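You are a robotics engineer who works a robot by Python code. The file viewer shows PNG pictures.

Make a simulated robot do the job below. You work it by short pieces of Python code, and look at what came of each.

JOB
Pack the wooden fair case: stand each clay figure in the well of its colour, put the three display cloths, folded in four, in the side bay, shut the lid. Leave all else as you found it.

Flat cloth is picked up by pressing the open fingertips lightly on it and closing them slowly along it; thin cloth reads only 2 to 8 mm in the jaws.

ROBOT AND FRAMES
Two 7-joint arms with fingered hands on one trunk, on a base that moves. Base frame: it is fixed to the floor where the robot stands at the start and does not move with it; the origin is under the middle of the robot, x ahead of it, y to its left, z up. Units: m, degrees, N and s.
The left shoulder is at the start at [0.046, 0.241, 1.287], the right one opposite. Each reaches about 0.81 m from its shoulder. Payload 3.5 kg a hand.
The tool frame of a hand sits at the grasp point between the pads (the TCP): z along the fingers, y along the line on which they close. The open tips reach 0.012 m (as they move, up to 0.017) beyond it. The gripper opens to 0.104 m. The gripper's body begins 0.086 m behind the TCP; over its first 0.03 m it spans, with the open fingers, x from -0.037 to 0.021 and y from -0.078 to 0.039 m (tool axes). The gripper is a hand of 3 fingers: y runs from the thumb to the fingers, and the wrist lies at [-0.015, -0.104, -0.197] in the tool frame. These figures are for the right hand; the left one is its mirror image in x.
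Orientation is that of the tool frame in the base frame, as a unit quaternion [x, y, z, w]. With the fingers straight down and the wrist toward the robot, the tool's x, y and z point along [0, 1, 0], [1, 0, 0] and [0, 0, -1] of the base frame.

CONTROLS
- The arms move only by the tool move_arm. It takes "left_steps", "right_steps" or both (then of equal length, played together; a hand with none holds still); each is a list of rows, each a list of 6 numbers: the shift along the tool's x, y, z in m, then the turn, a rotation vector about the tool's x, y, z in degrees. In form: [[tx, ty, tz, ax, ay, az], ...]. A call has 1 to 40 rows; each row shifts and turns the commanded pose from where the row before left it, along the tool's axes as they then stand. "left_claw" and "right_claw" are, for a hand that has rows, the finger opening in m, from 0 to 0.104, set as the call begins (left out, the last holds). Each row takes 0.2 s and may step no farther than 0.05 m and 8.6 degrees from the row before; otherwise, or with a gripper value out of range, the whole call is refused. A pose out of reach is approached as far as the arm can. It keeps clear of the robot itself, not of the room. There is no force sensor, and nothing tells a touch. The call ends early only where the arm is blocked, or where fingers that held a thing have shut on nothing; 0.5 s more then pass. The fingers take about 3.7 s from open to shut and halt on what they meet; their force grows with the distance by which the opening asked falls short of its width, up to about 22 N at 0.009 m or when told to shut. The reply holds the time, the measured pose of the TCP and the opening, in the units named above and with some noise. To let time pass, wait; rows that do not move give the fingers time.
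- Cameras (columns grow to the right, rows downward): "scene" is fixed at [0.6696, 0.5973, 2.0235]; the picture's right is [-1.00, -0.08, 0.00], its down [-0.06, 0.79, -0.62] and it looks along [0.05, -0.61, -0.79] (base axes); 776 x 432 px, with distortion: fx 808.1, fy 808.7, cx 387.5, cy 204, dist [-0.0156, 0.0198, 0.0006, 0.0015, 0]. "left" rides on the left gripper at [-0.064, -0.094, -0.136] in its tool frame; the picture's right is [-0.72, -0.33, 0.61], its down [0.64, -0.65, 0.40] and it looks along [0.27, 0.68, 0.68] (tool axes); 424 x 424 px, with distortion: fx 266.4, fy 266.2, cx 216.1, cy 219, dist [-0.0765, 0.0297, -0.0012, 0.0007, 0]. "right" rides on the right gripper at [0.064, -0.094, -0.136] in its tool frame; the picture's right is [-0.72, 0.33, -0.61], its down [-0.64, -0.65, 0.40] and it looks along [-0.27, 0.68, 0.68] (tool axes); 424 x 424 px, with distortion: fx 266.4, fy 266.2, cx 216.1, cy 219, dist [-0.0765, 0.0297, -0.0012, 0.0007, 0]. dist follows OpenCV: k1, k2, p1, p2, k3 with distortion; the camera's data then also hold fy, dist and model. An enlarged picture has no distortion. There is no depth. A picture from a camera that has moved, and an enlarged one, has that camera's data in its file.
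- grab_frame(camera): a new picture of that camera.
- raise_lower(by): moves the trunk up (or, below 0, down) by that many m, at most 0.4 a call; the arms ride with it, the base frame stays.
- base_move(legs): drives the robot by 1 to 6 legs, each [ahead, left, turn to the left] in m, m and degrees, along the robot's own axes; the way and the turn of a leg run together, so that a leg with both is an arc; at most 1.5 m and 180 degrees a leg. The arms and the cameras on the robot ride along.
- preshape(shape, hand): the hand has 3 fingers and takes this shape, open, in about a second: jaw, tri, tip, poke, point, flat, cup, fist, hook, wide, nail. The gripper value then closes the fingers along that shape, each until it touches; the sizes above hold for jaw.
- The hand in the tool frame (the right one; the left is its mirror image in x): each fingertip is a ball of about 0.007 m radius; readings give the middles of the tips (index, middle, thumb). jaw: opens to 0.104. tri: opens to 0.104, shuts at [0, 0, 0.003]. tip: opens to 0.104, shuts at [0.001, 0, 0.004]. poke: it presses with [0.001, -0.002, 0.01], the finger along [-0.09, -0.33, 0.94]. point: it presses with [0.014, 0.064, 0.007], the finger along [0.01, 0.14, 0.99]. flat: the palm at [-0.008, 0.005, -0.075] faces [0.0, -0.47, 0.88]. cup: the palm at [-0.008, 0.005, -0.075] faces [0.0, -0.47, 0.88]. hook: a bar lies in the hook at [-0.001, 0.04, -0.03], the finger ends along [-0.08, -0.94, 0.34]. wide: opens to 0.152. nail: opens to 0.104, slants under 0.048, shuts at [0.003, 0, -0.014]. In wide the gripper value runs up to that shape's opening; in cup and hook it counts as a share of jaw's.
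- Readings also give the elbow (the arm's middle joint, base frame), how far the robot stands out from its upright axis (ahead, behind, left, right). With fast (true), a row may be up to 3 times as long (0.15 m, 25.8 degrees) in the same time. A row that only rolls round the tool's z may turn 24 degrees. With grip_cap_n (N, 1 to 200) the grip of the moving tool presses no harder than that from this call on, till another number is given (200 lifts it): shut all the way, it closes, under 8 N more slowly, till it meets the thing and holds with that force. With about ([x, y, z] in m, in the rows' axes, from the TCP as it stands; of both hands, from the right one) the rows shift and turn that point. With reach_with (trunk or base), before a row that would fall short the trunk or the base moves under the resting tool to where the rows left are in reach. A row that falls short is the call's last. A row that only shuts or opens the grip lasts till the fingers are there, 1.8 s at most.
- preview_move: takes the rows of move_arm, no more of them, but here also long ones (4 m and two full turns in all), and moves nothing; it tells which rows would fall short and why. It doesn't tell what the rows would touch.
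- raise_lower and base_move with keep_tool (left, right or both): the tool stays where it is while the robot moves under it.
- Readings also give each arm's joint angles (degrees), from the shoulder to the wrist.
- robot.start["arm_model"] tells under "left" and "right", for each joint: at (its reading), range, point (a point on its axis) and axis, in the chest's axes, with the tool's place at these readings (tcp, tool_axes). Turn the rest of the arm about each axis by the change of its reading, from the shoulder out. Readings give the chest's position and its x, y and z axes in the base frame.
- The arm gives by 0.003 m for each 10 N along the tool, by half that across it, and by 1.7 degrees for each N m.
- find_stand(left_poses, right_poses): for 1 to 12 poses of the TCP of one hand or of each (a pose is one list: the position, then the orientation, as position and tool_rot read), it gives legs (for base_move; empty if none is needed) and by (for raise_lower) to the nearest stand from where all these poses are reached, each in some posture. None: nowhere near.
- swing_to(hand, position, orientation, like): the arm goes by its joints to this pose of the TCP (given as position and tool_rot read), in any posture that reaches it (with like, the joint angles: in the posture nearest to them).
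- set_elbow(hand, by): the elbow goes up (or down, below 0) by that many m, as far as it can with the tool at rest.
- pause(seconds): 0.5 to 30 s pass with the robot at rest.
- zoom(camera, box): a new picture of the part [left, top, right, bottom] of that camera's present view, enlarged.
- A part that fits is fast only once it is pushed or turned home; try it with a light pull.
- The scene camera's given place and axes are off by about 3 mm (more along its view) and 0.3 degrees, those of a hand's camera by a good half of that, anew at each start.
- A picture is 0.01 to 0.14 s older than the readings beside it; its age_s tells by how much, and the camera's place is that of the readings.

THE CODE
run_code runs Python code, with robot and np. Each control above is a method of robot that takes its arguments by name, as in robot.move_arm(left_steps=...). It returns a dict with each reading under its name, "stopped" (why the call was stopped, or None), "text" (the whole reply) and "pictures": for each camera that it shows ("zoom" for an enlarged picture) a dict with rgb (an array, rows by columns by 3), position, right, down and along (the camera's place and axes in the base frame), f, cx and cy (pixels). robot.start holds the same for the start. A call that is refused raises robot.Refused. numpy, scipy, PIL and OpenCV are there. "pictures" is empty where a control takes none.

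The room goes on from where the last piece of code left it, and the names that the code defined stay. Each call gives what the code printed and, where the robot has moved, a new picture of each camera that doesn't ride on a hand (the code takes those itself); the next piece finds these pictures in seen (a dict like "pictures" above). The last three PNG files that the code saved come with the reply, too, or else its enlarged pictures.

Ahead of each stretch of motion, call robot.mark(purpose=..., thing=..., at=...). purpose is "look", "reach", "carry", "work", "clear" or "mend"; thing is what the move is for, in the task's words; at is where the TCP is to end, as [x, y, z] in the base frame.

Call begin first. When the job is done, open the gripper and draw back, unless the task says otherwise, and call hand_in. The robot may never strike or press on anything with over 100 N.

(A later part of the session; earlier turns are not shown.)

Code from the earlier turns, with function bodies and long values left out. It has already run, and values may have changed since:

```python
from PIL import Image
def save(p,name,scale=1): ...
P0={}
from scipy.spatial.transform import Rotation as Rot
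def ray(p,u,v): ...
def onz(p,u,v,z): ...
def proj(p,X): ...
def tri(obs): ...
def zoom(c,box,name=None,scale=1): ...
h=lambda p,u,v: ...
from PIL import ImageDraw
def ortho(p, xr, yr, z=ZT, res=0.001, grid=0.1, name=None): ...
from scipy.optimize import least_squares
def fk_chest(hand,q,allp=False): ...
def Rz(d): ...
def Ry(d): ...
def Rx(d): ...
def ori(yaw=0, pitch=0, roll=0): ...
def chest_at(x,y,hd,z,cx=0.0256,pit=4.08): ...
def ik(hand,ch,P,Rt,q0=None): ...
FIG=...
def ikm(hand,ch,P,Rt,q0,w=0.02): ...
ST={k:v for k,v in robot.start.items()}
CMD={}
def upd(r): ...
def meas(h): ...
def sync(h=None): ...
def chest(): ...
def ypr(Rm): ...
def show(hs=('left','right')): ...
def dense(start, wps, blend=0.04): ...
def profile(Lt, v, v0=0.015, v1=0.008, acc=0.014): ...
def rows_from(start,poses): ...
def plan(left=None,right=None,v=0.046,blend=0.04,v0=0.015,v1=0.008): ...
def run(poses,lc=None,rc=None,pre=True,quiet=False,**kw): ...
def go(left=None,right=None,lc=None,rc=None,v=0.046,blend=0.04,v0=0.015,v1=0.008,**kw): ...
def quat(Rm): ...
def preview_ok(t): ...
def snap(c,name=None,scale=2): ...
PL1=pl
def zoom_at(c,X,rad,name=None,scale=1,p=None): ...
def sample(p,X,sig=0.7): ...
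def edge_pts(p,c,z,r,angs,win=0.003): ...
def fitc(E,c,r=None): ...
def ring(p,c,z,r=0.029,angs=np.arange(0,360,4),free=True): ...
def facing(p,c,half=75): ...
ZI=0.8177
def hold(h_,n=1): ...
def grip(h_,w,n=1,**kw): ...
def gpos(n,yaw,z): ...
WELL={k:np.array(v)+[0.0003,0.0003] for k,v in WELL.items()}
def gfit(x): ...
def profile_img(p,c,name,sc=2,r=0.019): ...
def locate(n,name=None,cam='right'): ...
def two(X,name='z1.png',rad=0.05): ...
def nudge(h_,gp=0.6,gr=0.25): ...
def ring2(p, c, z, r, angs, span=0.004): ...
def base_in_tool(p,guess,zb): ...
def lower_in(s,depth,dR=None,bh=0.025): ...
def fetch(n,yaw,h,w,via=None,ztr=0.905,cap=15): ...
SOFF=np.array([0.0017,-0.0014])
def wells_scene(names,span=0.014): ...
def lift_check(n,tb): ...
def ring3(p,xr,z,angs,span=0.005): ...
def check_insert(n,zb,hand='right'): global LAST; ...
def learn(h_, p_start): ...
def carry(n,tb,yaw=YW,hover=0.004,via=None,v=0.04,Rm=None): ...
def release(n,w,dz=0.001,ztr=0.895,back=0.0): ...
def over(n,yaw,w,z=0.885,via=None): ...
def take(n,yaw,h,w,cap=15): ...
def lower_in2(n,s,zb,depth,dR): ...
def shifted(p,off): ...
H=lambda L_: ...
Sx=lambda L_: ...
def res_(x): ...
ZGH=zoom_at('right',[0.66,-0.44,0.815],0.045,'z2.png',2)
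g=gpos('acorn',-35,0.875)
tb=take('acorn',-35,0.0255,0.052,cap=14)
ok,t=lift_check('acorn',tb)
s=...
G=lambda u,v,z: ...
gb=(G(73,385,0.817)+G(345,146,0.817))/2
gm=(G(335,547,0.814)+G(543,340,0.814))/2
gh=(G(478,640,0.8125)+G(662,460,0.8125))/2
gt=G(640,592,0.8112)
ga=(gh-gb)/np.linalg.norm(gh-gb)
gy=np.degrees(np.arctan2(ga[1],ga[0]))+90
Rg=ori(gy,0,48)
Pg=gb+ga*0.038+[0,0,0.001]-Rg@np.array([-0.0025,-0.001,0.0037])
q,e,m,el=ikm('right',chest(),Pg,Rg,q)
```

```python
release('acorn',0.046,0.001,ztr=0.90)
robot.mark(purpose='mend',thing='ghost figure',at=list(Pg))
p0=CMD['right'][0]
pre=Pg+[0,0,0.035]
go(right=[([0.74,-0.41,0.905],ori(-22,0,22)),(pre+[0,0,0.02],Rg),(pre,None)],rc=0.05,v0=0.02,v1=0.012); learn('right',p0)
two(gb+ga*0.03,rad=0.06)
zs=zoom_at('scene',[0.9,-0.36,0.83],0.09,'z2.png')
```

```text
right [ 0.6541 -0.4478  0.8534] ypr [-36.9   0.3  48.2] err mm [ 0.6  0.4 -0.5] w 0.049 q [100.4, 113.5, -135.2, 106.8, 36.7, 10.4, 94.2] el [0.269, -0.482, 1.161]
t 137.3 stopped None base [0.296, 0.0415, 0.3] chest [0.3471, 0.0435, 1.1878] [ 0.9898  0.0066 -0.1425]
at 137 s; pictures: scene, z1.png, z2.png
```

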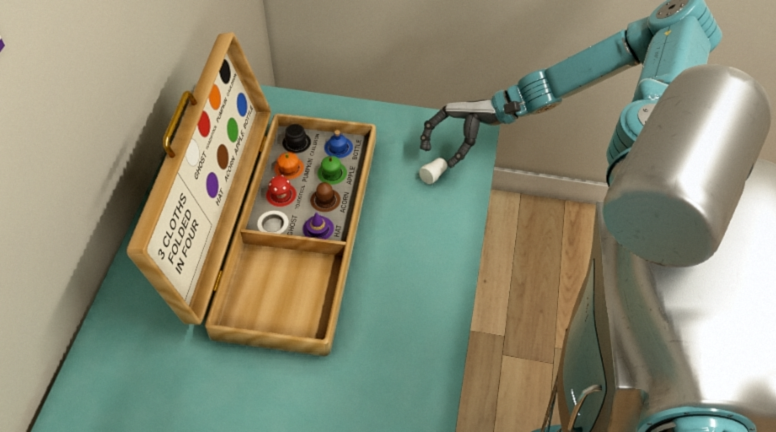

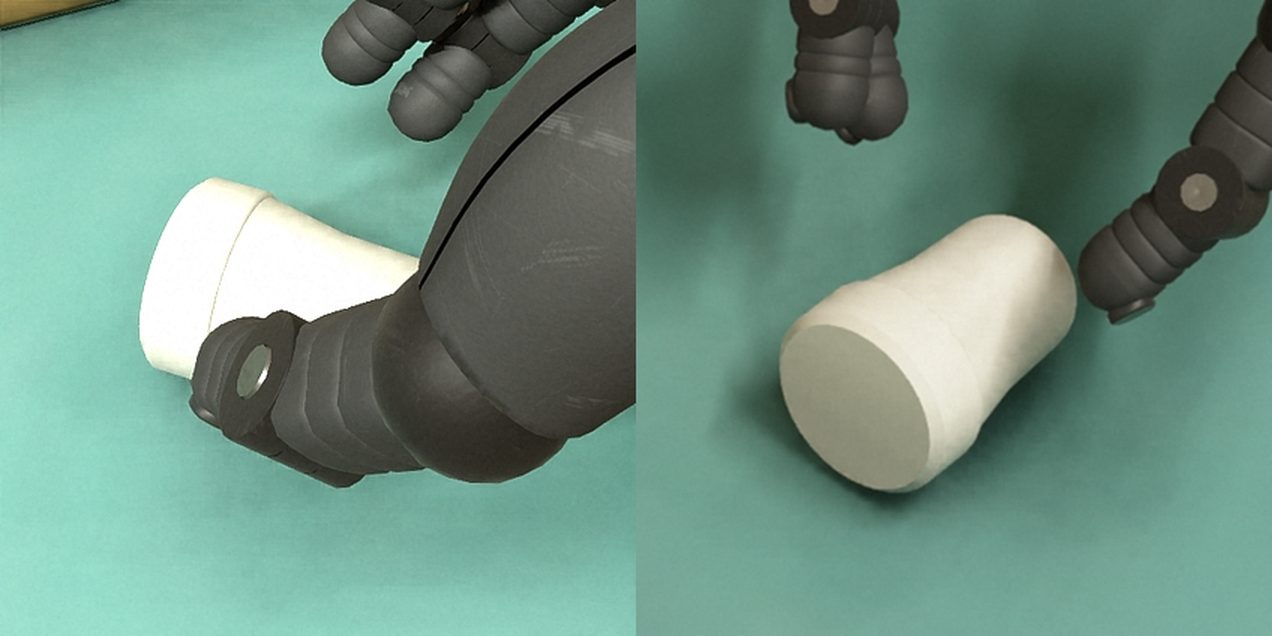

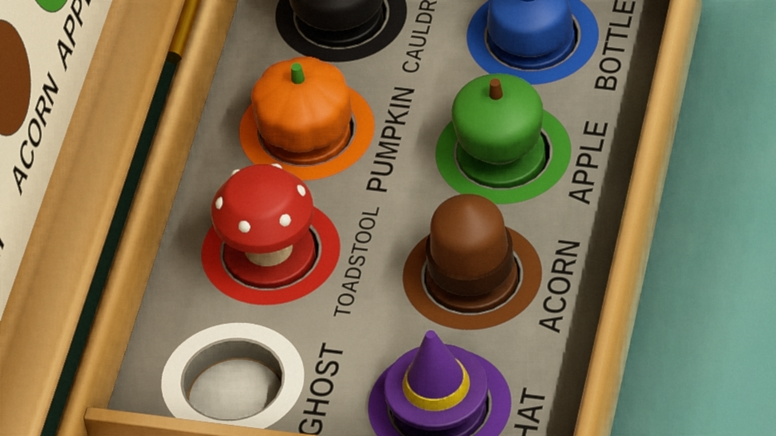

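```python
go(right=[(Pg-[0,0,0.0005],Rg)],rc=0.046,v=0.015,v1=0.005)
grip('right',0.0,grip_cap_n=18); print(ST['right_fingertips'])
two(gb+ga*0.03,'z1.png',rad=0.05)
go(right=[(CMD['right'][0]+[0,0,0.010],None)],v=0.005); print(ST['right_fingertips'])
two(gb+ga*0.03+[0,0,0.01],'z2.png',rad=0.05)
```

```text
right [ 0.6533 -0.4482  0.819 ] ypr [-37.    0.1  48.3] err mm [-0.2 -0.   0.6] w 0.0462 q [104.5, 107.7, -146.7, 101.0, 57.5, 17.4, 74.7] el [0.297, -0.489, 1.153]
t 138.6 stopped None base [0.296, 0.0415, 0.3] chest [0.3468, 0.0437, 1.1881] [ 0.9898  0.0066 -0.142 ]
right [ 0.6529 -0.4477  0.8189] ypr [-37.2  -0.2  48.5] err mm [-0.6  0.5  0.5] w 0.0226 q [104.5, 107.8, -146.7, 101.1, 57.4, 17.3, 74.9] el [0.296, -0.489, 1.153]
t 140.5 stopped None base [0.296, 0.0415, 0.3] chest [0.3468, 0.0437, 1.1881] [ 0.9898  0.0066 -0.142 ]
[[0.0056, 0.0166, 0.004], [-0.0106, 0.0163, 0.0041], [0.0002, -0.0222, 0.0032]]
right [ 0.6527 -0.4486  0.8282] ypr [-37.2  -0.2  48.3] err mm [-0.8 -0.4 -0.2] w 0.0218 q [100.6, 108.6, -141.8, 102.6, 55.7, 16.1, 76.8] el [0.292, -0.489, 1.159]
t 141.3 stopped None base [0.296, 0.0415, 0.3] chest [0.347, 0.0435, 1.188] [ 0.9898  0.0066 -0.1422]
[[0.0066, 0.0158, 0.0034], [-0.0105, 0.016, 0.0039], [-0.0001, -0.0227, 0.0031]]
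at 141 s; pictures: scene, z1.png, z2.png
```

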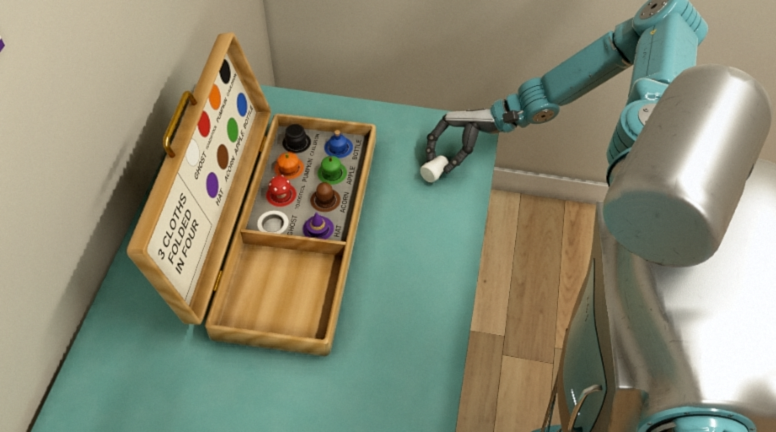

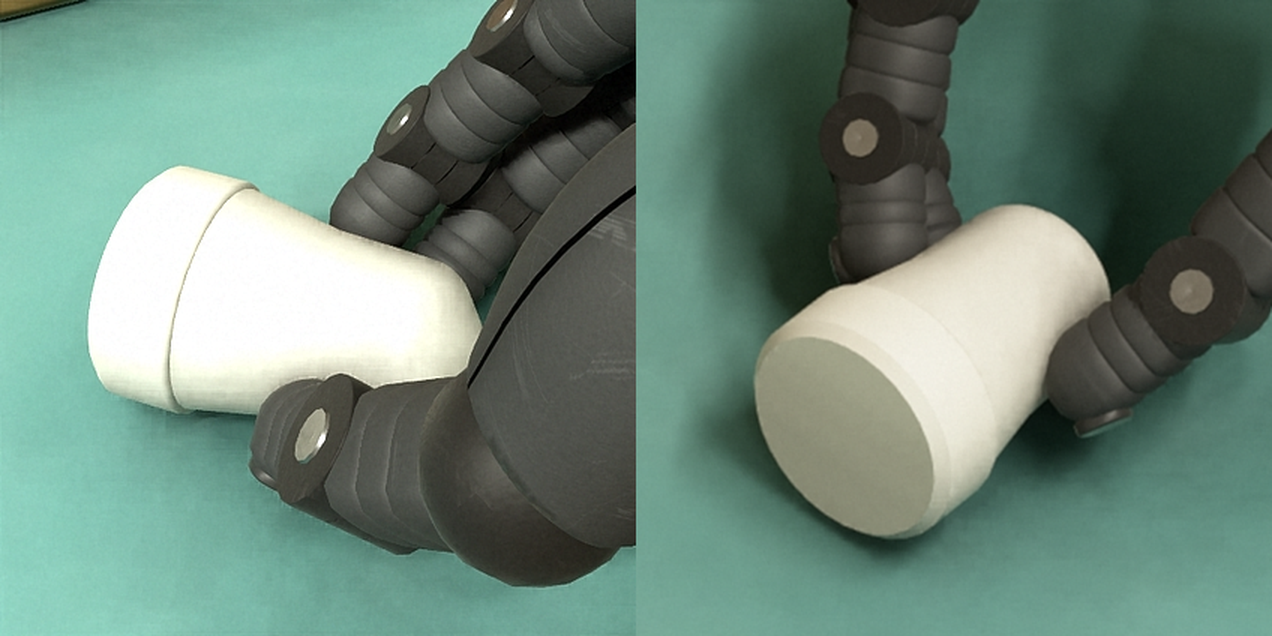

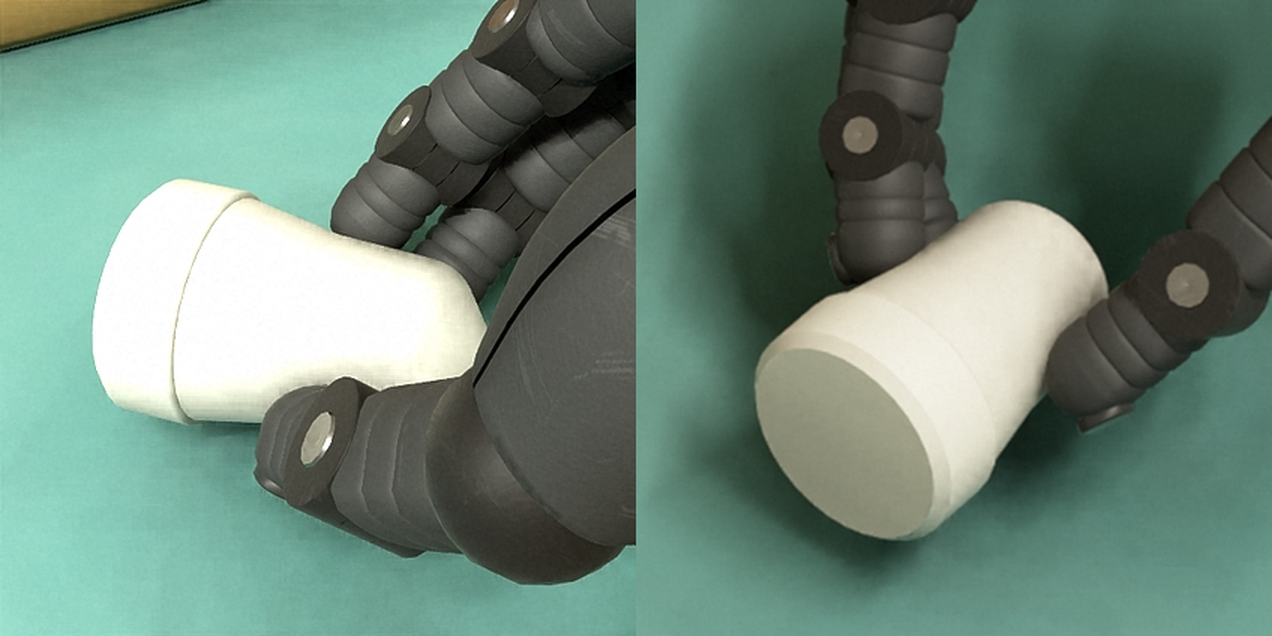

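```python
robot.mark(purpose='carry',thing='ghost figure',at=[*WELL['ghost'],0.845])
p0=CMD['right'][0]
go(right=[([0.68,-0.42,0.848],ori(-28,0,15)),([0.725,-0.36,0.851],ori(-12,0,-32))],v=0.03,v0=0.01); print(ST['right_fingertips']); nudge('right',0.6,0)
GH=zoom_at('right',[0.725,-0.36,0.835],0.05,'z1.png',2); GS=zoom_at('scene',[0.725,-0.36,0.835],0.05,'z2.png',2)
```

```text
right [ 0.7241 -0.36    0.8516] ypr [-12.1   0.3 -31.8] err mm [-0.9 -0.   0.6] w 0.0227 q [96.9, 65.0, -123.9, 125.1, 24.9, -86.7, 79.6] el [0.519, -0.459, 1.166]
t 145.4 stopped None base [0.296, 0.0415, 0.3] chest [0.3469, 0.0435, 1.188] [ 0.9898  0.0066 -0.1422]
[[0.0068, 0.0173, 0.0048], [-0.0112, 0.0164, 0.0037], [-0.001, -0.0218, 0.0029]]
at 145 s; pictures: scene, z1.png, z2.png
```

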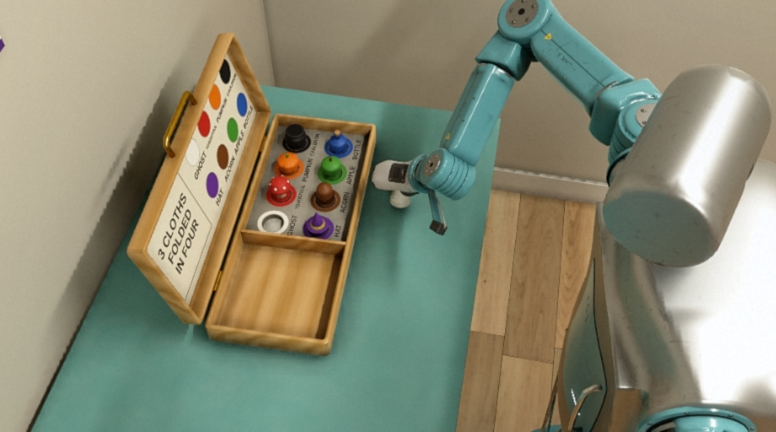

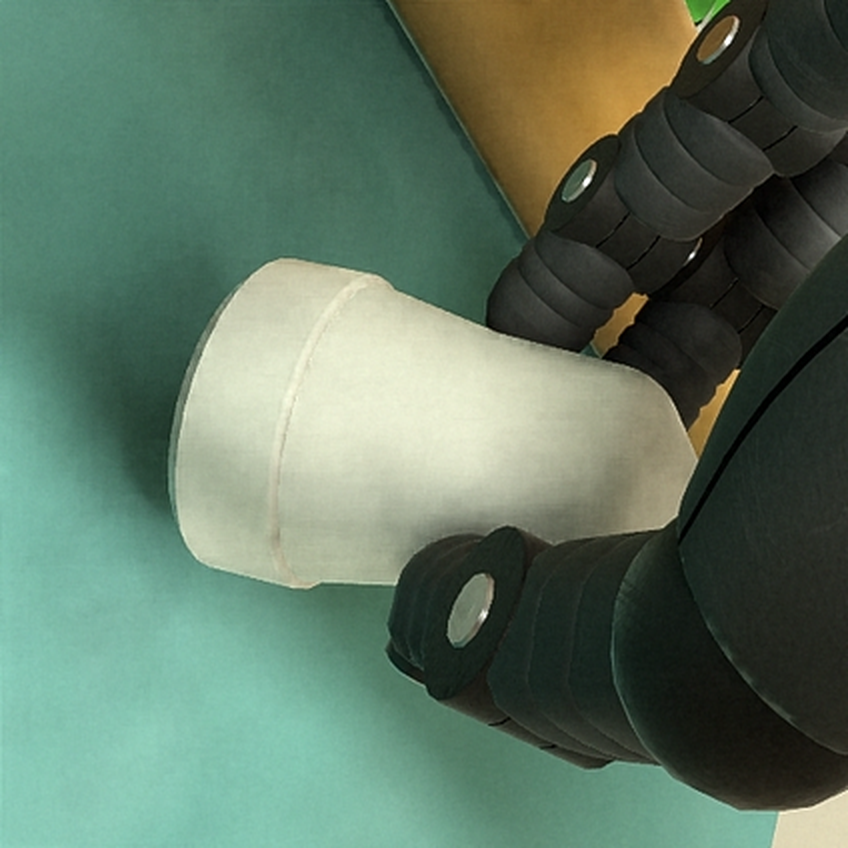

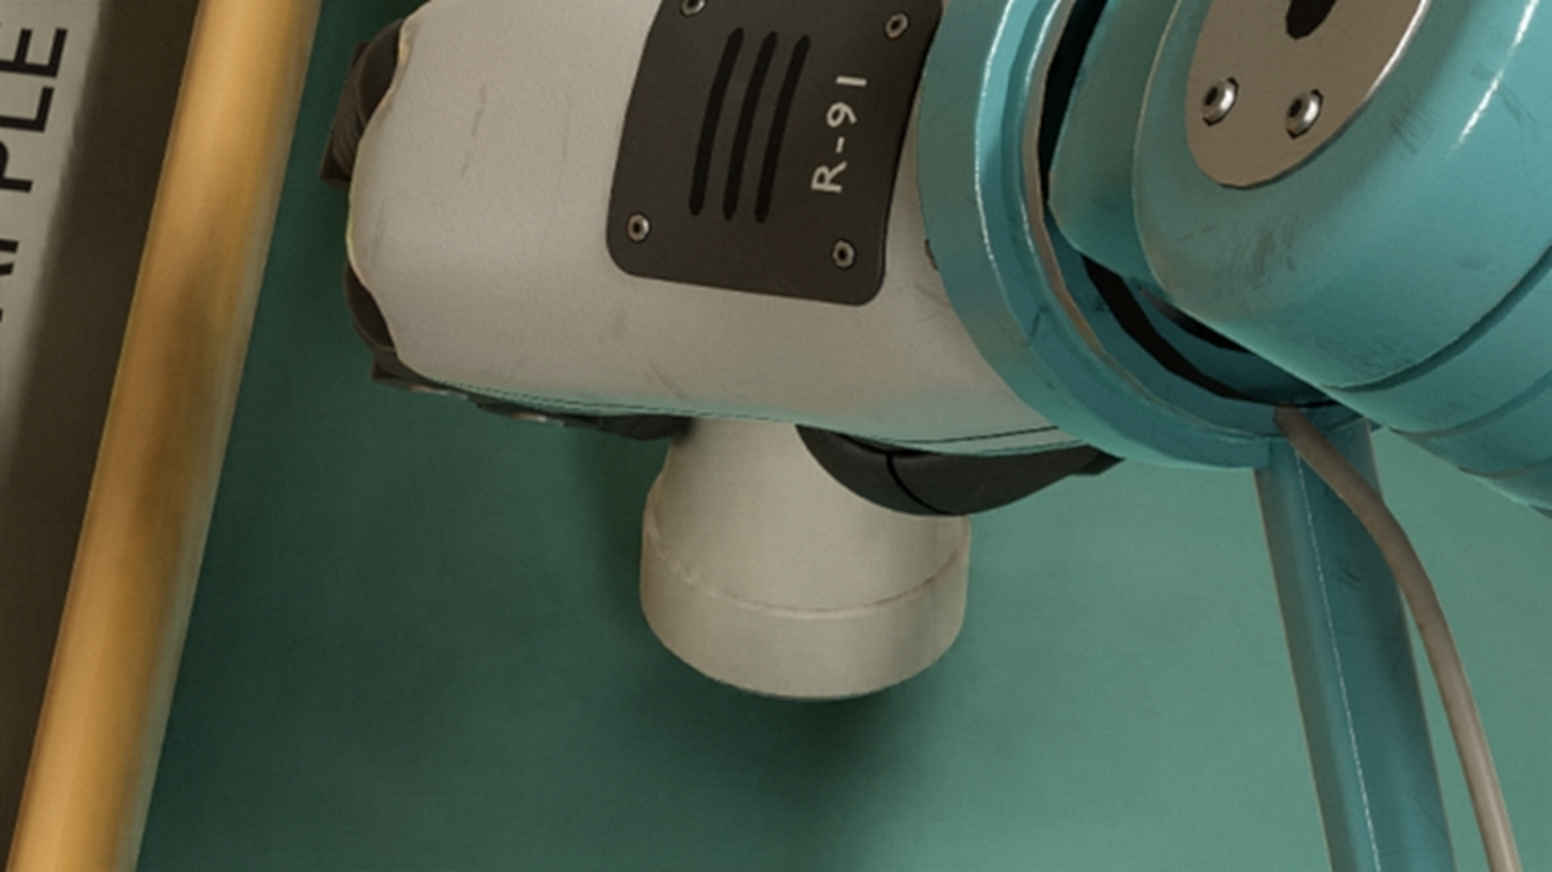

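```python
def fit_ghost(Hp,Sp,hb,ht,sb,st,side,x0):
    c1=[(Hp,u/2-.25,v/2-.25) for u,v in hb]+[(Sp,u/2-.25,v/2-.25) for u,v in sb]
    c2=[(Hp,u/2-.25,v/2-.25) for u,v in ht]+[(Sp,u/2-.25,v/2-.25) for u,v in st]
    def res_(x):
        c=x[:3]; ax=np.r_[x[3],x[4],1]; ax/=np.linalg.norm(ax); out=[]
        for L_,r_,z_ in ((c1,0.019,0.002),(c2,0.0189,0.0133)):
            an=np.radians(np.arange(0,360,1)); e1=np.cross(ax,[0,1,0]);e1/=np.linalg.norm(e1);e2=np.cross(ax,e1)
            X=c+ax*z_+r_*(np.outer(np.cos(an),e1)+np.outer(np.sin(an),e2))
            for p,u,v in L_:
                o,d=ray(p,u,v); Y=X-o; D=np.linalg.norm(Y-np.outer(Y@d,d),axis=1); D[((X-c-ax*z_)@d)>0.004]=1; out.append(D.min()*1000)
        for (u,v),r_ in side:
            o,d=ray(Hp,u/2-.25,v/2-.25); n=np.cross(d,ax); n/=np.linalg.norm(n); out.append((abs((o-c)@n)-r_)*1000)
        return out
    f=least_squares(res_,x0,x_scale=[0.001]*3+[0.03]*2,diff_step=None); x=f.x; ax=np.r_[x[3],x[4],1]; ax/=np.linalg.norm(ax)
    print(x[:3],np.degrees(x[3:5]),np.round(f.fun,2)); return x[:3],ax
gc,gax=fit_ghost(GH,shifted(GS,SOFF),[(278,259),(240,288),(210,335),(185,400),(176,470),(180,530),(198,560)],[(365,274),(325,310),(292,370),(275,450),(271,520),(280,575)],
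  [(643,600),(680,660),(740,688),(810,697),(880,687),(940,653),(966,600)],[(650,525),(690,578),(750,608),(820,617),(890,606),(945,570)],[((500,334),0.0161),((630,366),0.0145),((400,585),0.0173)],[0.722,-0.36,0.81,0,0])
P,Rm=meas('right'); tb=Rm.T@(gc-P); ta=Rm.T@gax; print(tb,ta, 'grip pt on axis',tb+ta*0.038)
```

```text
[ 0.7207 -0.351   0.8137] [ -0.968  -16.0981] [ 0.57  0.42  0.26  0.09  0.32  0.18  0.05  0.19  0.53  0.62  0.5   0.31
  0.11  0.09  0.18  0.06  0.28  0.29  0.51  0.08  0.36  0.1   0.38  0.44
  0.3   0.39 -1.42 -0.33 -1.45]
[ 0.0269 -0.0053  0.0279] [-0.7351  0.044  -0.6765] grip pt on axis [-0.0011 -0.0036  0.0022]
at 145 s; pictures: none, as the robot has not moved
```

```python
def align(a,b):
    v=np.cross(a,b); return Rot.from_rotvec(v/np.linalg.norm(v)*np.arctan2(np.linalg.norm(v),a@b)).as_matrix()
Ru=align(gax,np.array([0,0,1.]))@Rm; Ru=Rz(-8-ypr(Ru)[0])@Ru; print(ypr(Ru))
tw=np.r_[WELL['ghost'],ZI+0.006]-Ru@tb; print(tw)
p0=CMD['right'][0]
r=go(right=[([p0[0]+0.015,p0[1],0.922],None),([tw[0],tw[1],0.922],Ru),([tw[0],tw[1],0.905],None)],blend=0.03,v=0.03,v0=0.006,v1=0.01); learn('right',p0)
if not r['stopped']:
    go(right=[(tw,Ru)],v=0.015); print(ST['right_fingertips']); nudge('right',0.6,0)
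    GH=zoom_at('right',[*WELL['ghost'],0.84],0.05,'z1.png',2); GS=zoom_at('scene',[*WELL['ghost'],0.835],0.05,'z2.png',2)
```

```text
[ -8.    3.7 -47.3]
[ 0.9575 -0.2778  0.8626]
right [ 0.9582 -0.2773  0.9052] ypr [ -7.9   3.7 -47. ] err mm [0.7 0.5 0.2] w 0.0211 q [95.1, 22.8, -114.7, 67.0, 37.2, -78.9, 53.7] el [0.656, -0.288, 1.159]
t 148.5 stopped None base [0.296, 0.0415, 0.3] chest [0.3468, 0.0436, 1.189] [ 0.9899  0.0066 -0.1415]
right [ 0.9577 -0.2787  0.8623] ypr [ -8.1   3.9 -47.1] err mm [ 0.2 -0.9 -0.3] w 0.0211 q [90.9, 20.3, -117.0, 61.8, 35.9, -75.2, 56.7] el [0.657, -0.276, 1.135]
t 149.6 stopped None base [0.296, 0.0415, 0.3] chest [0.3471, 0.0435, 1.1879] [ 0.9898  0.0066 -0.1424]
[[0.0057, 0.0166, 0.0034], [-0.0112, 0.0164, 0.0037], [-0.001, -0.0218, 0.0029]]
at 150 s; pictures: scene, z1.png, z2.png
```

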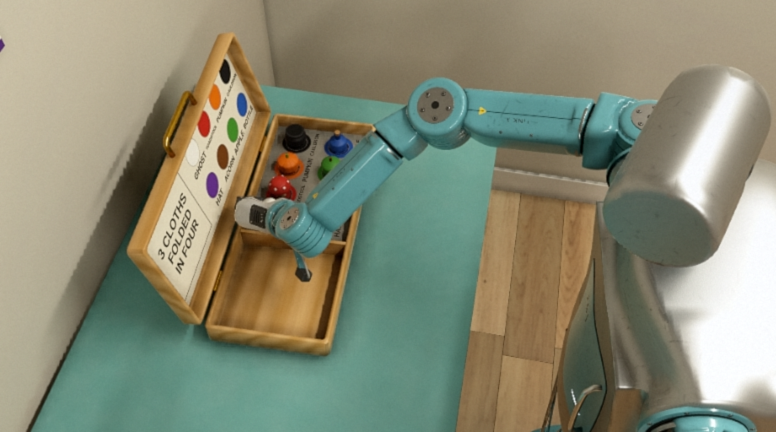

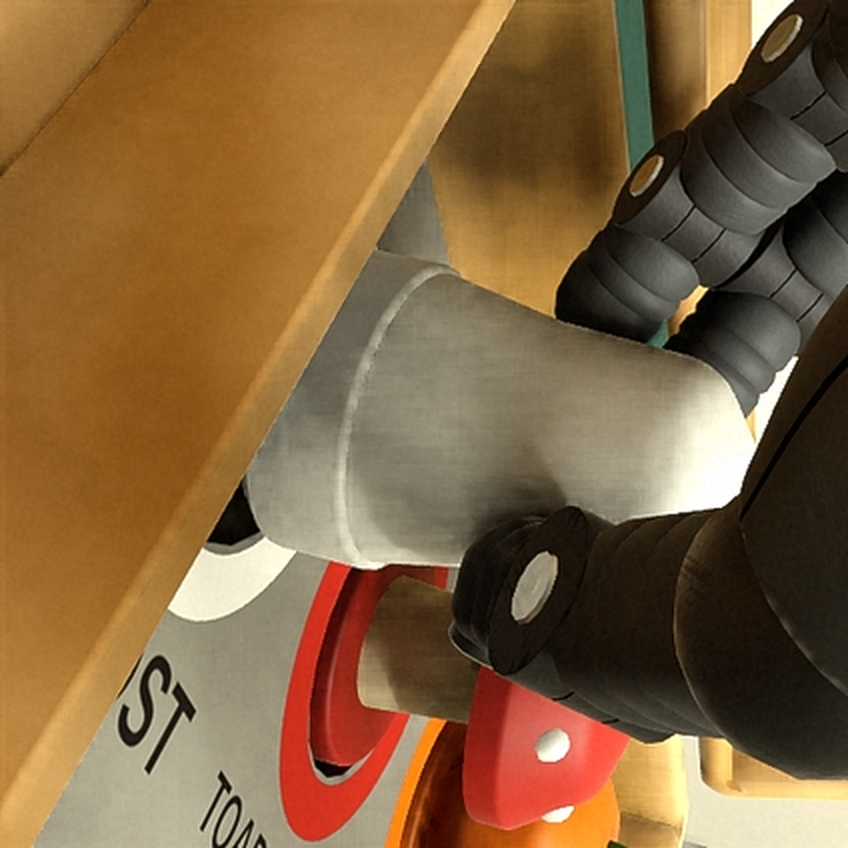

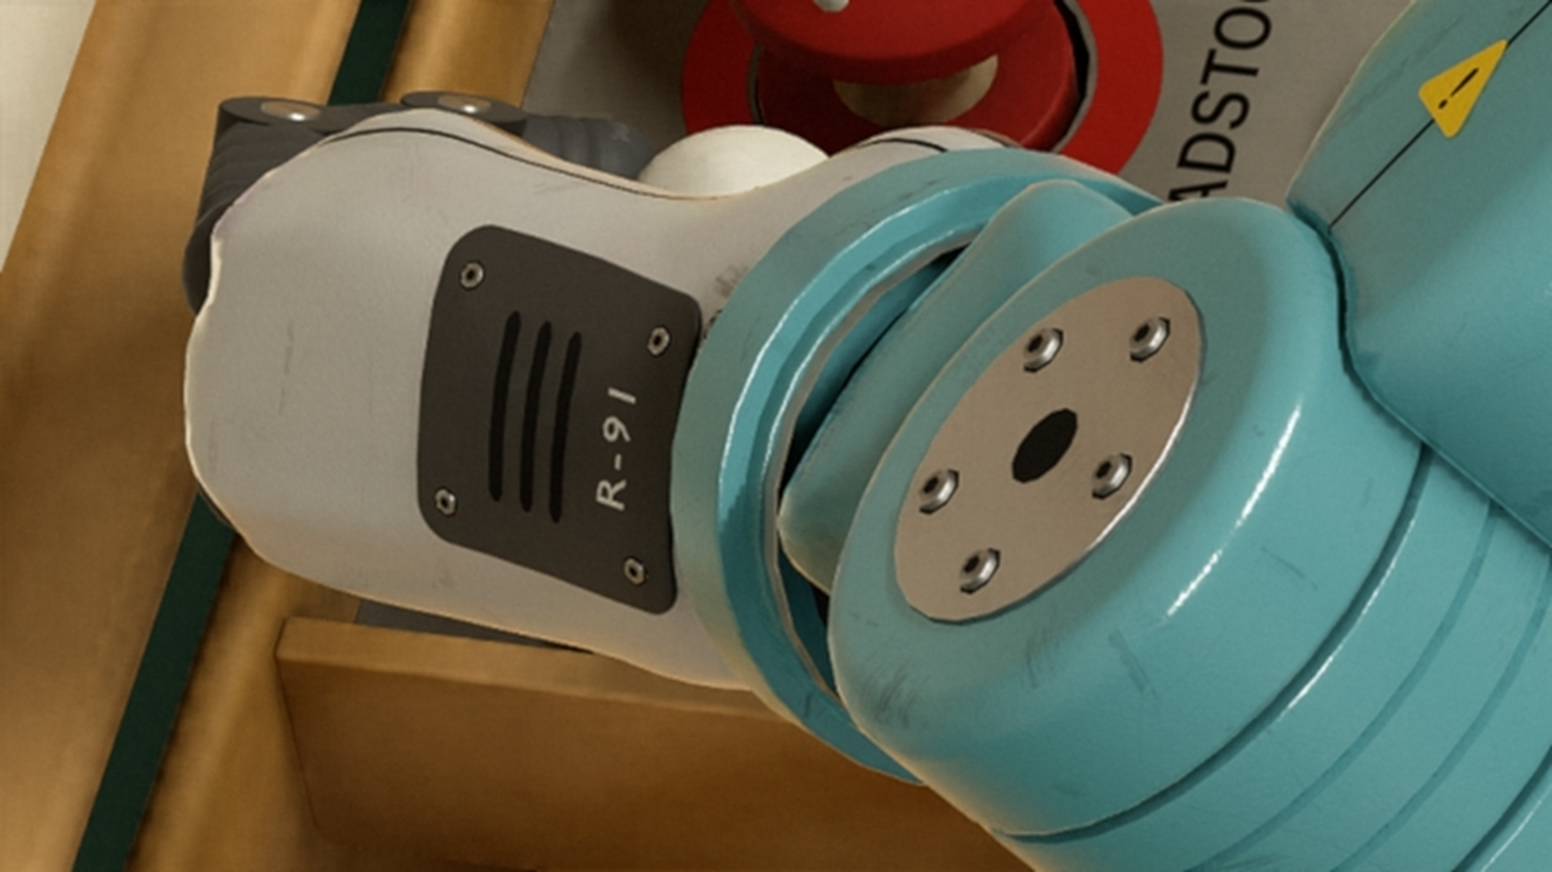

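```python
def circ(c,ax,r_,z_,n=90):
    an=np.linspace(0,2*np.pi,n,endpoint=False); e1=np.cross(ax,[0.3,1,0.1]);e1/=np.linalg.norm(e1);e2=np.cross(ax,e1)
    return np.array(c)+np.array(ax)*z_+r_*(np.outer(np.cos(an),e1)+np.outer(np.sin(an),e2))
def overlay(p,sets,name,sc=2):
    im=Image.fromarray(p['rgb']); im=im.resize((im.width*sc,im.height*sc),Image.LANCZOS); dr=ImageDraw.Draw(im)
    for X,col in sets:
        for u,v in (proj(p,X)+0.25)*sc: dr.ellipse([u-1.5,v-1.5,u+1.5,v+1.5],fill=col)
    im.save(name)
P,Rm=meas('right'); c=P+Rm@tb; ax=Rm@ta; up=np.array([0,0,1.]); print(c,ax)
sets=[(circ(c,ax,0.019,0.002),(255,0,255)),(circ(c,ax,0.0189,0.0133),(255,0,255)),(circ(c,ax,0.0145,0.0495),(255,0,255))]
sets+=[(circ([*WELL[n],ZI],up,r_,0),(0,255,255)) for n in('ghost','toadstool') for r_ in (0.02,0.029)]
overlay(GH,sets,'z1.png'); overlay(shifted(GS,SOFF),sets,'z2.png',1)
```

```text
[ 0.954  -0.2805  0.8234] [-0.0023 -0.0042  1.    ]
at 150 s; pictures: z1.png, z2.png
```

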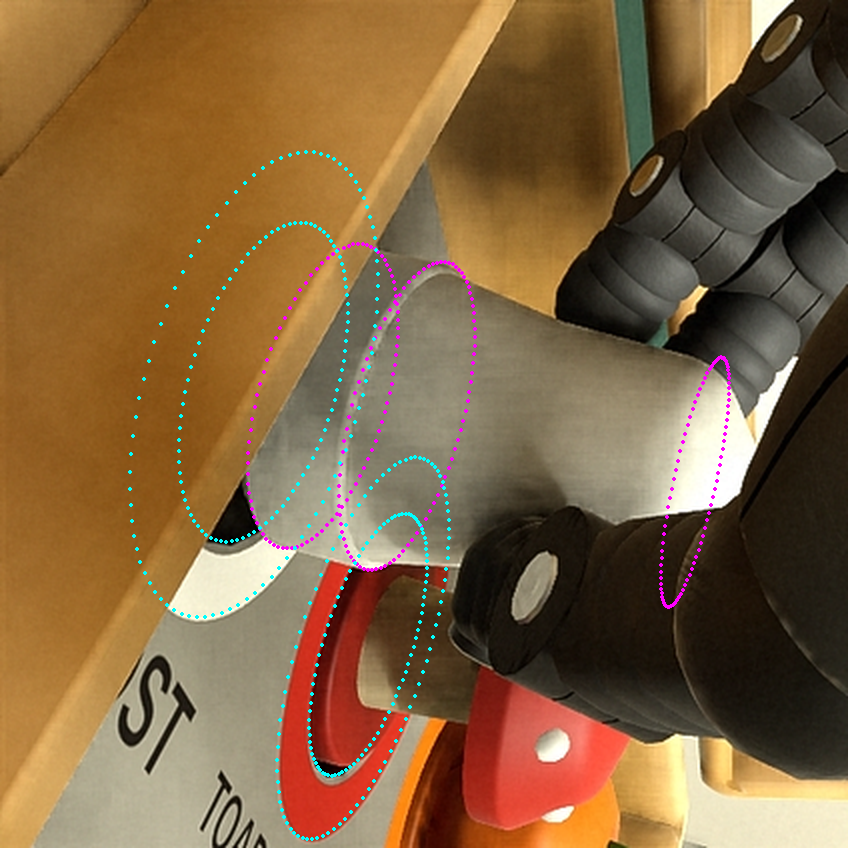

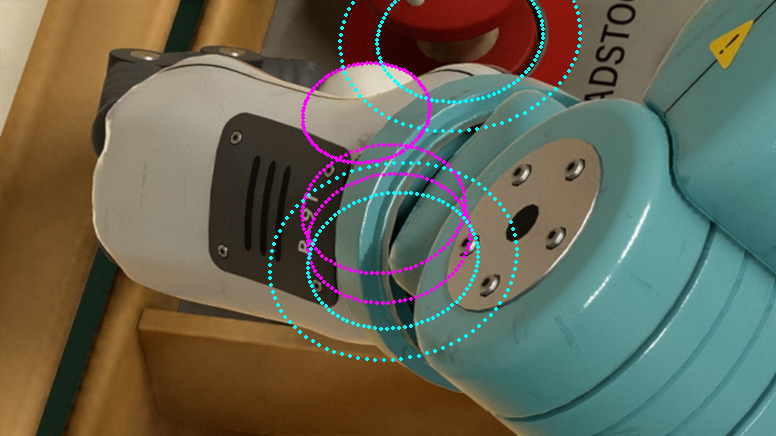

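```python
lower_in(np.array([0.0003,-0.0005]),0.017)
P,Rm=meas('right'); c=P+Rm@tb; ax=Rm@ta
GH=zoom_at('right',[*WELL['ghost'],0.83],0.05)
sets=[(circ(c,ax,0.0189,0.0133),(255,0,255)),(circ(c,ax,0.0145,0.0495),(255,0,255))]+[(circ([*WELL[n],ZI],up,0.029,0),(0,255,255)) for n in('ghost','toadstool')]
overlay(GH,sets,'z1.png')
```

```text
right [ 0.9567 -0.2775  0.8456] ypr [ -8.1   3.9 -47.1] err mm [-0.6  0.3  0.2] w 0.0218 q [88.6, 19.1, -116.9, 59.2, 34.9, -73.9, 57.5] el [0.656, -0.27, 1.123]
t 150.7 stopped None base [0.296, 0.0415, 0.3] chest [0.3468, 0.0437, 1.1879] [ 0.9898  0.0066 -0.1422]
[[0.0062, 0.0161, 0.0043], [-0.0112, 0.0164, 0.0037], [-0.001, -0.0218, 0.0029]]
at 151 s; pictures: scene, z1.png
```

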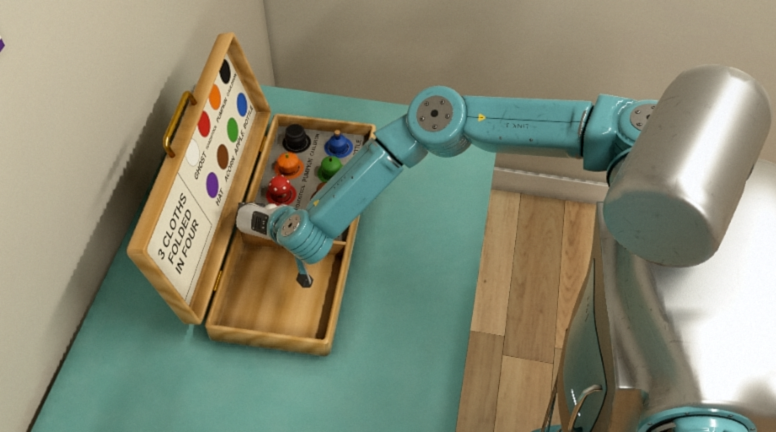

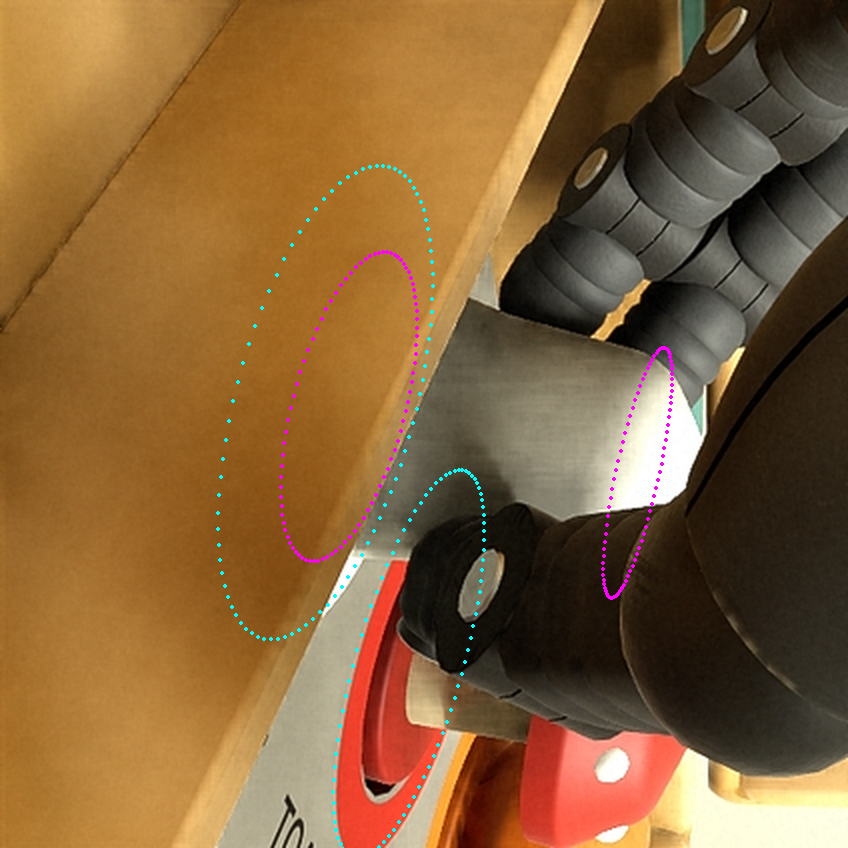

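```python
p,Q=CMD['right']; y=Q[:,1]*[1,1,0]
robot.mark(purpose='clear',thing='ghost figure',at=[0.76,-0.14,1.06])
ps=[(p-y*b+[0,0,z],Q) for b,z in ((0,-0.001),(0.001,-0.001),(0.002,0.001),(0.003,0.007))]
keep=CMD['right']; CMD['right']=ps[-1]
ps+=plan(right=[([p[0]-0.005,p[1]+0.005,0.91],None),([0.86,-0.22,1.0],ori(10,0,-15)),([0.78,-0.12,1.06],ori(35))],v0=0.012,v1=0.015)['right']; CMD['right']=keep
run({'right':ps},rc=0.040); learn('right',p)
zs=zoom_at('scene',[0.9,-0.37,0.83],0.10,'z2.png')
zt=zoom('scene',[480,150,776,432],'z3.png')
zc=zoom_at('left',[1.11,0.26,0.81],0.14,'z1.png',2)
```

```text
right [ 0.7791 -0.12    1.0599] ypr [34.9  0.4 -0. ] err mm [-0.9  0.  -0.1] w 0.0394 q [114.0, 56.3, -94.4, 120.1, 82.0, -61.1, 34.0] el [0.555, -0.431, 1.235]
t 155.2 stopped None base [0.296, 0.0415, 0.3] chest [0.3471, 0.0435, 1.1877] [ 0.9898  0.0066 -0.1424]
at 155 s; pictures: scene, z2.png, z3.png, z1.png
```

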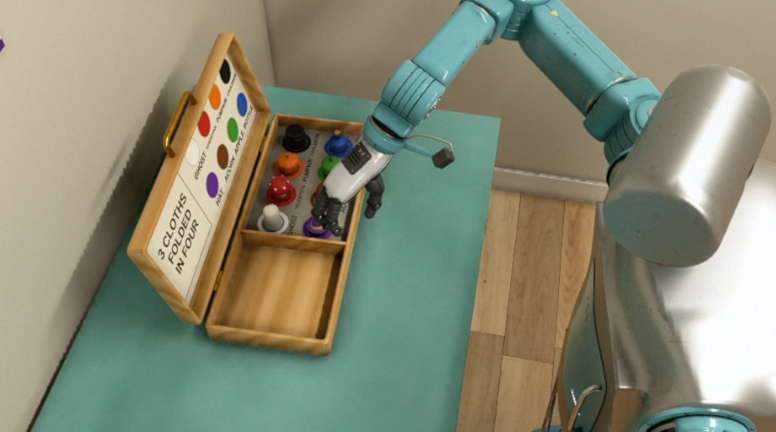

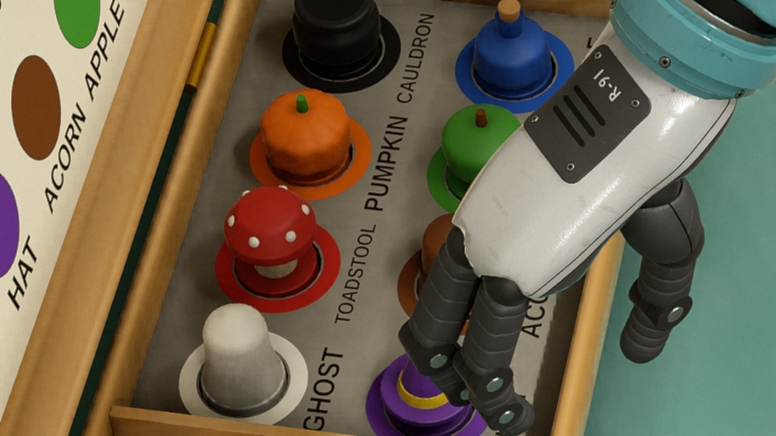

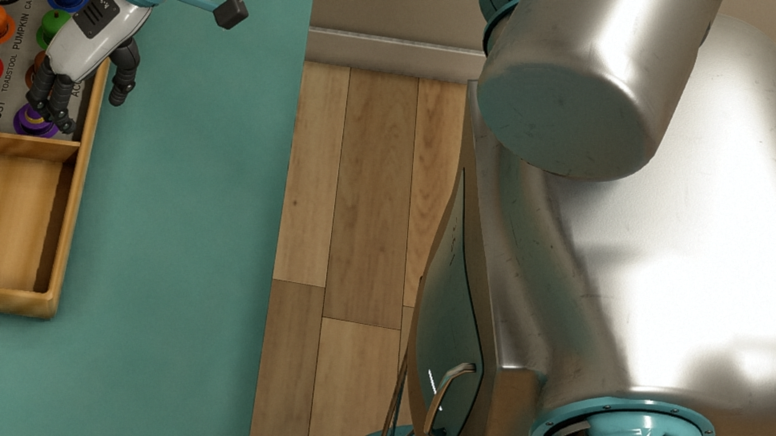

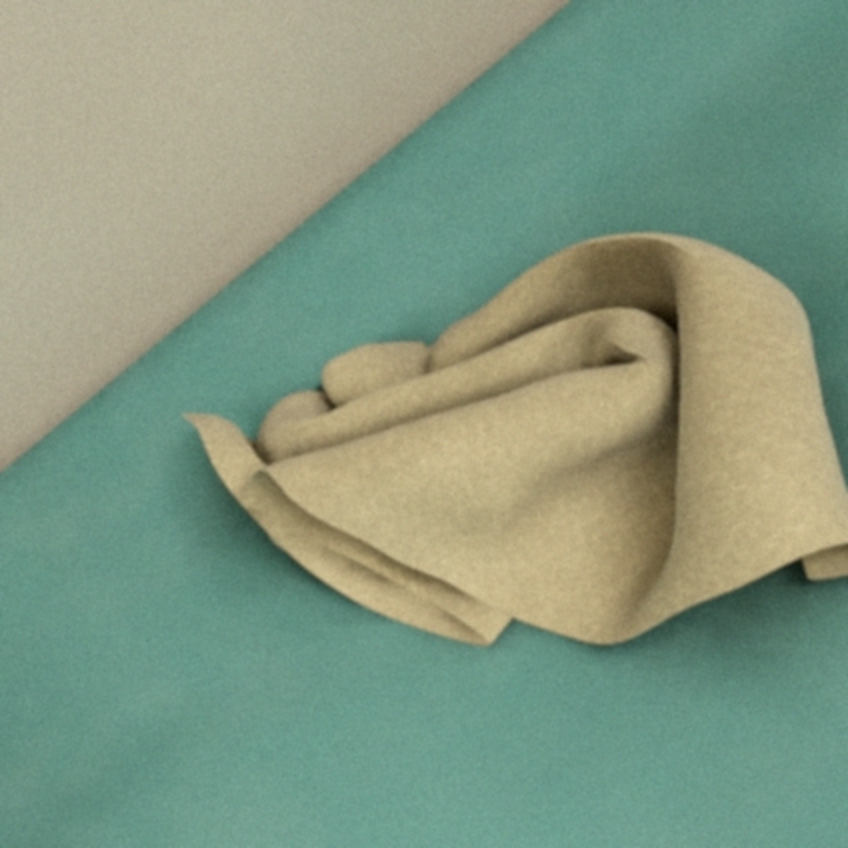

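```python
def cam_from(h_,P,Rm):
    sx=-1 if h_=='left' else 1
    d=dict(P0[h_]); Ps=np.array(robot.start[h_+'_position']); Rs=Rot.from_quat(robot.start[h_+'_tool_rot']).as_matrix()
    d['position']=np.array(P)+Rm@(Rs.T@(P0[h_]['position']-Ps))
    for k in('right','down','along'): d[k]=Rm@(Rs.T@P0[h_][k])
    return d
L2=cam_from('left',[0.7397,0.6398,1.1203],ori(22.2,0,-0.2))
print('frame corner',tri([(PL1,178/2,732/2),(L2,266/2,693/2)]))
print('paper corner',tri([(PL1,135/2,713/2),(L2,212/2,673/2)]))
pr=snap('right','r.png'); pl=snap('left')
ortho(pr,(0.6,1.4),(-0.1,0.9),res=0.001,name='o1.png');
```

```text
frame corner (array([0.7633, 1.1861, 0.7836]), [0.0004, 0.0004])
paper corner (array([0.7917, 1.2572, 0.8252]), [0.0013, 0.0013])
at 155 s; pictures: r.png, o1.png
```

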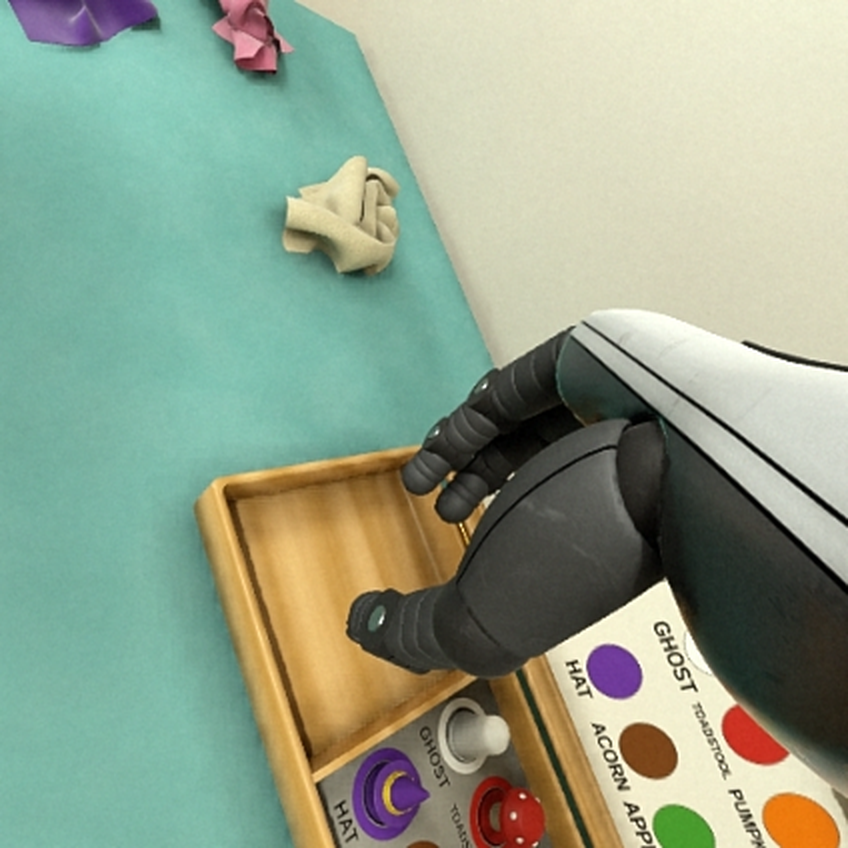

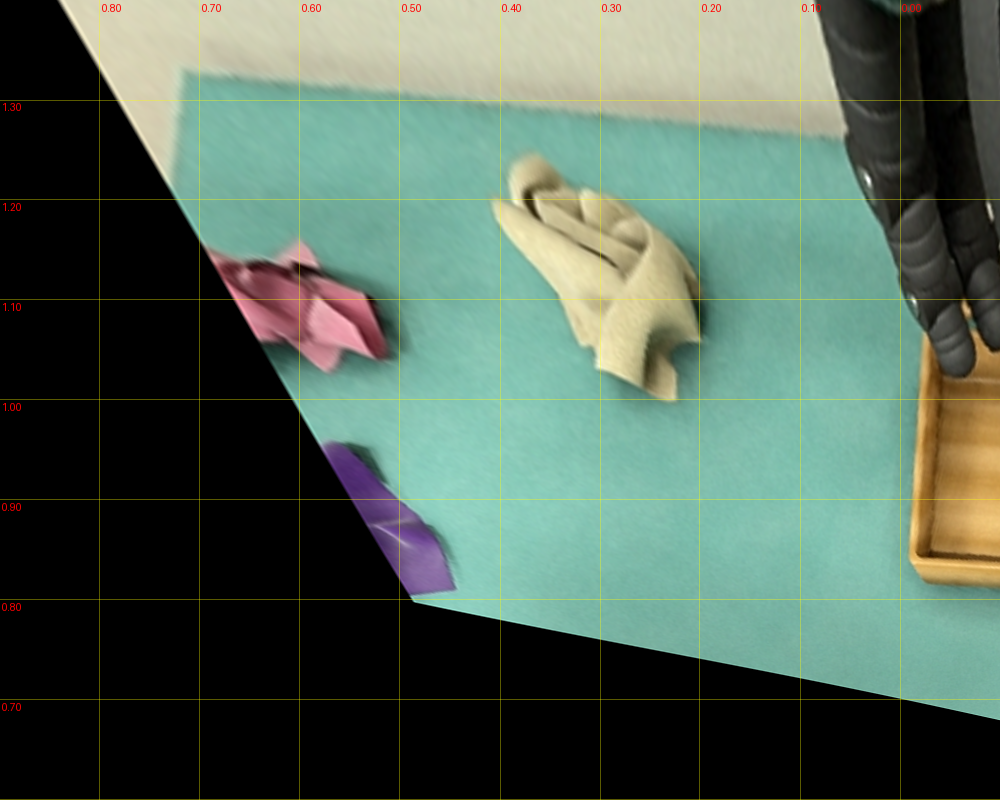

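```python
robot.mark(purpose='reach',thing='purple display cloth',at=[0.81,0.44,0.81])
r=upd(robot.base_move(legs=[[0.03,0.31,0]])); sync(); show()
PC=[]
def look(X,rad,tag,sc=2):
    out={}
    for c in('left','right'):
        p=snap(c); uv=proj(p,X)[0]; d=(np.array(X)-p['position'])@p['along']
        if d>0 and -20<uv[0]<444 and -20<uv[1]<444: out[c]=zoom_at(c,X,rad,tag+c[0]+'.png',sc,p=p)
        else: print(c,'out of view',uv)
    return out
V0=look([0.85,0.56,0.81],0.16,'a')
```

```text
left [0.9559 0.7484 1.0202] ypr [ 0.6 -0.2 -0.1] err mm [0. 0. 0.] w 0.1036 q [74.1, 47.9, -41.8, 77.2, 55.6, -78.6, 16.2] el [0.597, 0.812, 1.116]
right [0.8075 0.1961 1.0599] ypr [34.9  0.4 -0. ] err mm [0. 0. 0.] w 0.0394 q [114.0, 56.3, -94.4, 120.1, 81.9, -61.1, 34.1] el [0.584, -0.115, 1.235]
t 157.6 stopped None base [0.3248, 0.3577, 0.3] chest [0.3748, 0.3587, 1.1878] [ 0.9898  0.0093 -0.1424]
left out of view [633.4228 313.3182]
at 158 s; pictures: scene, ar.png
```

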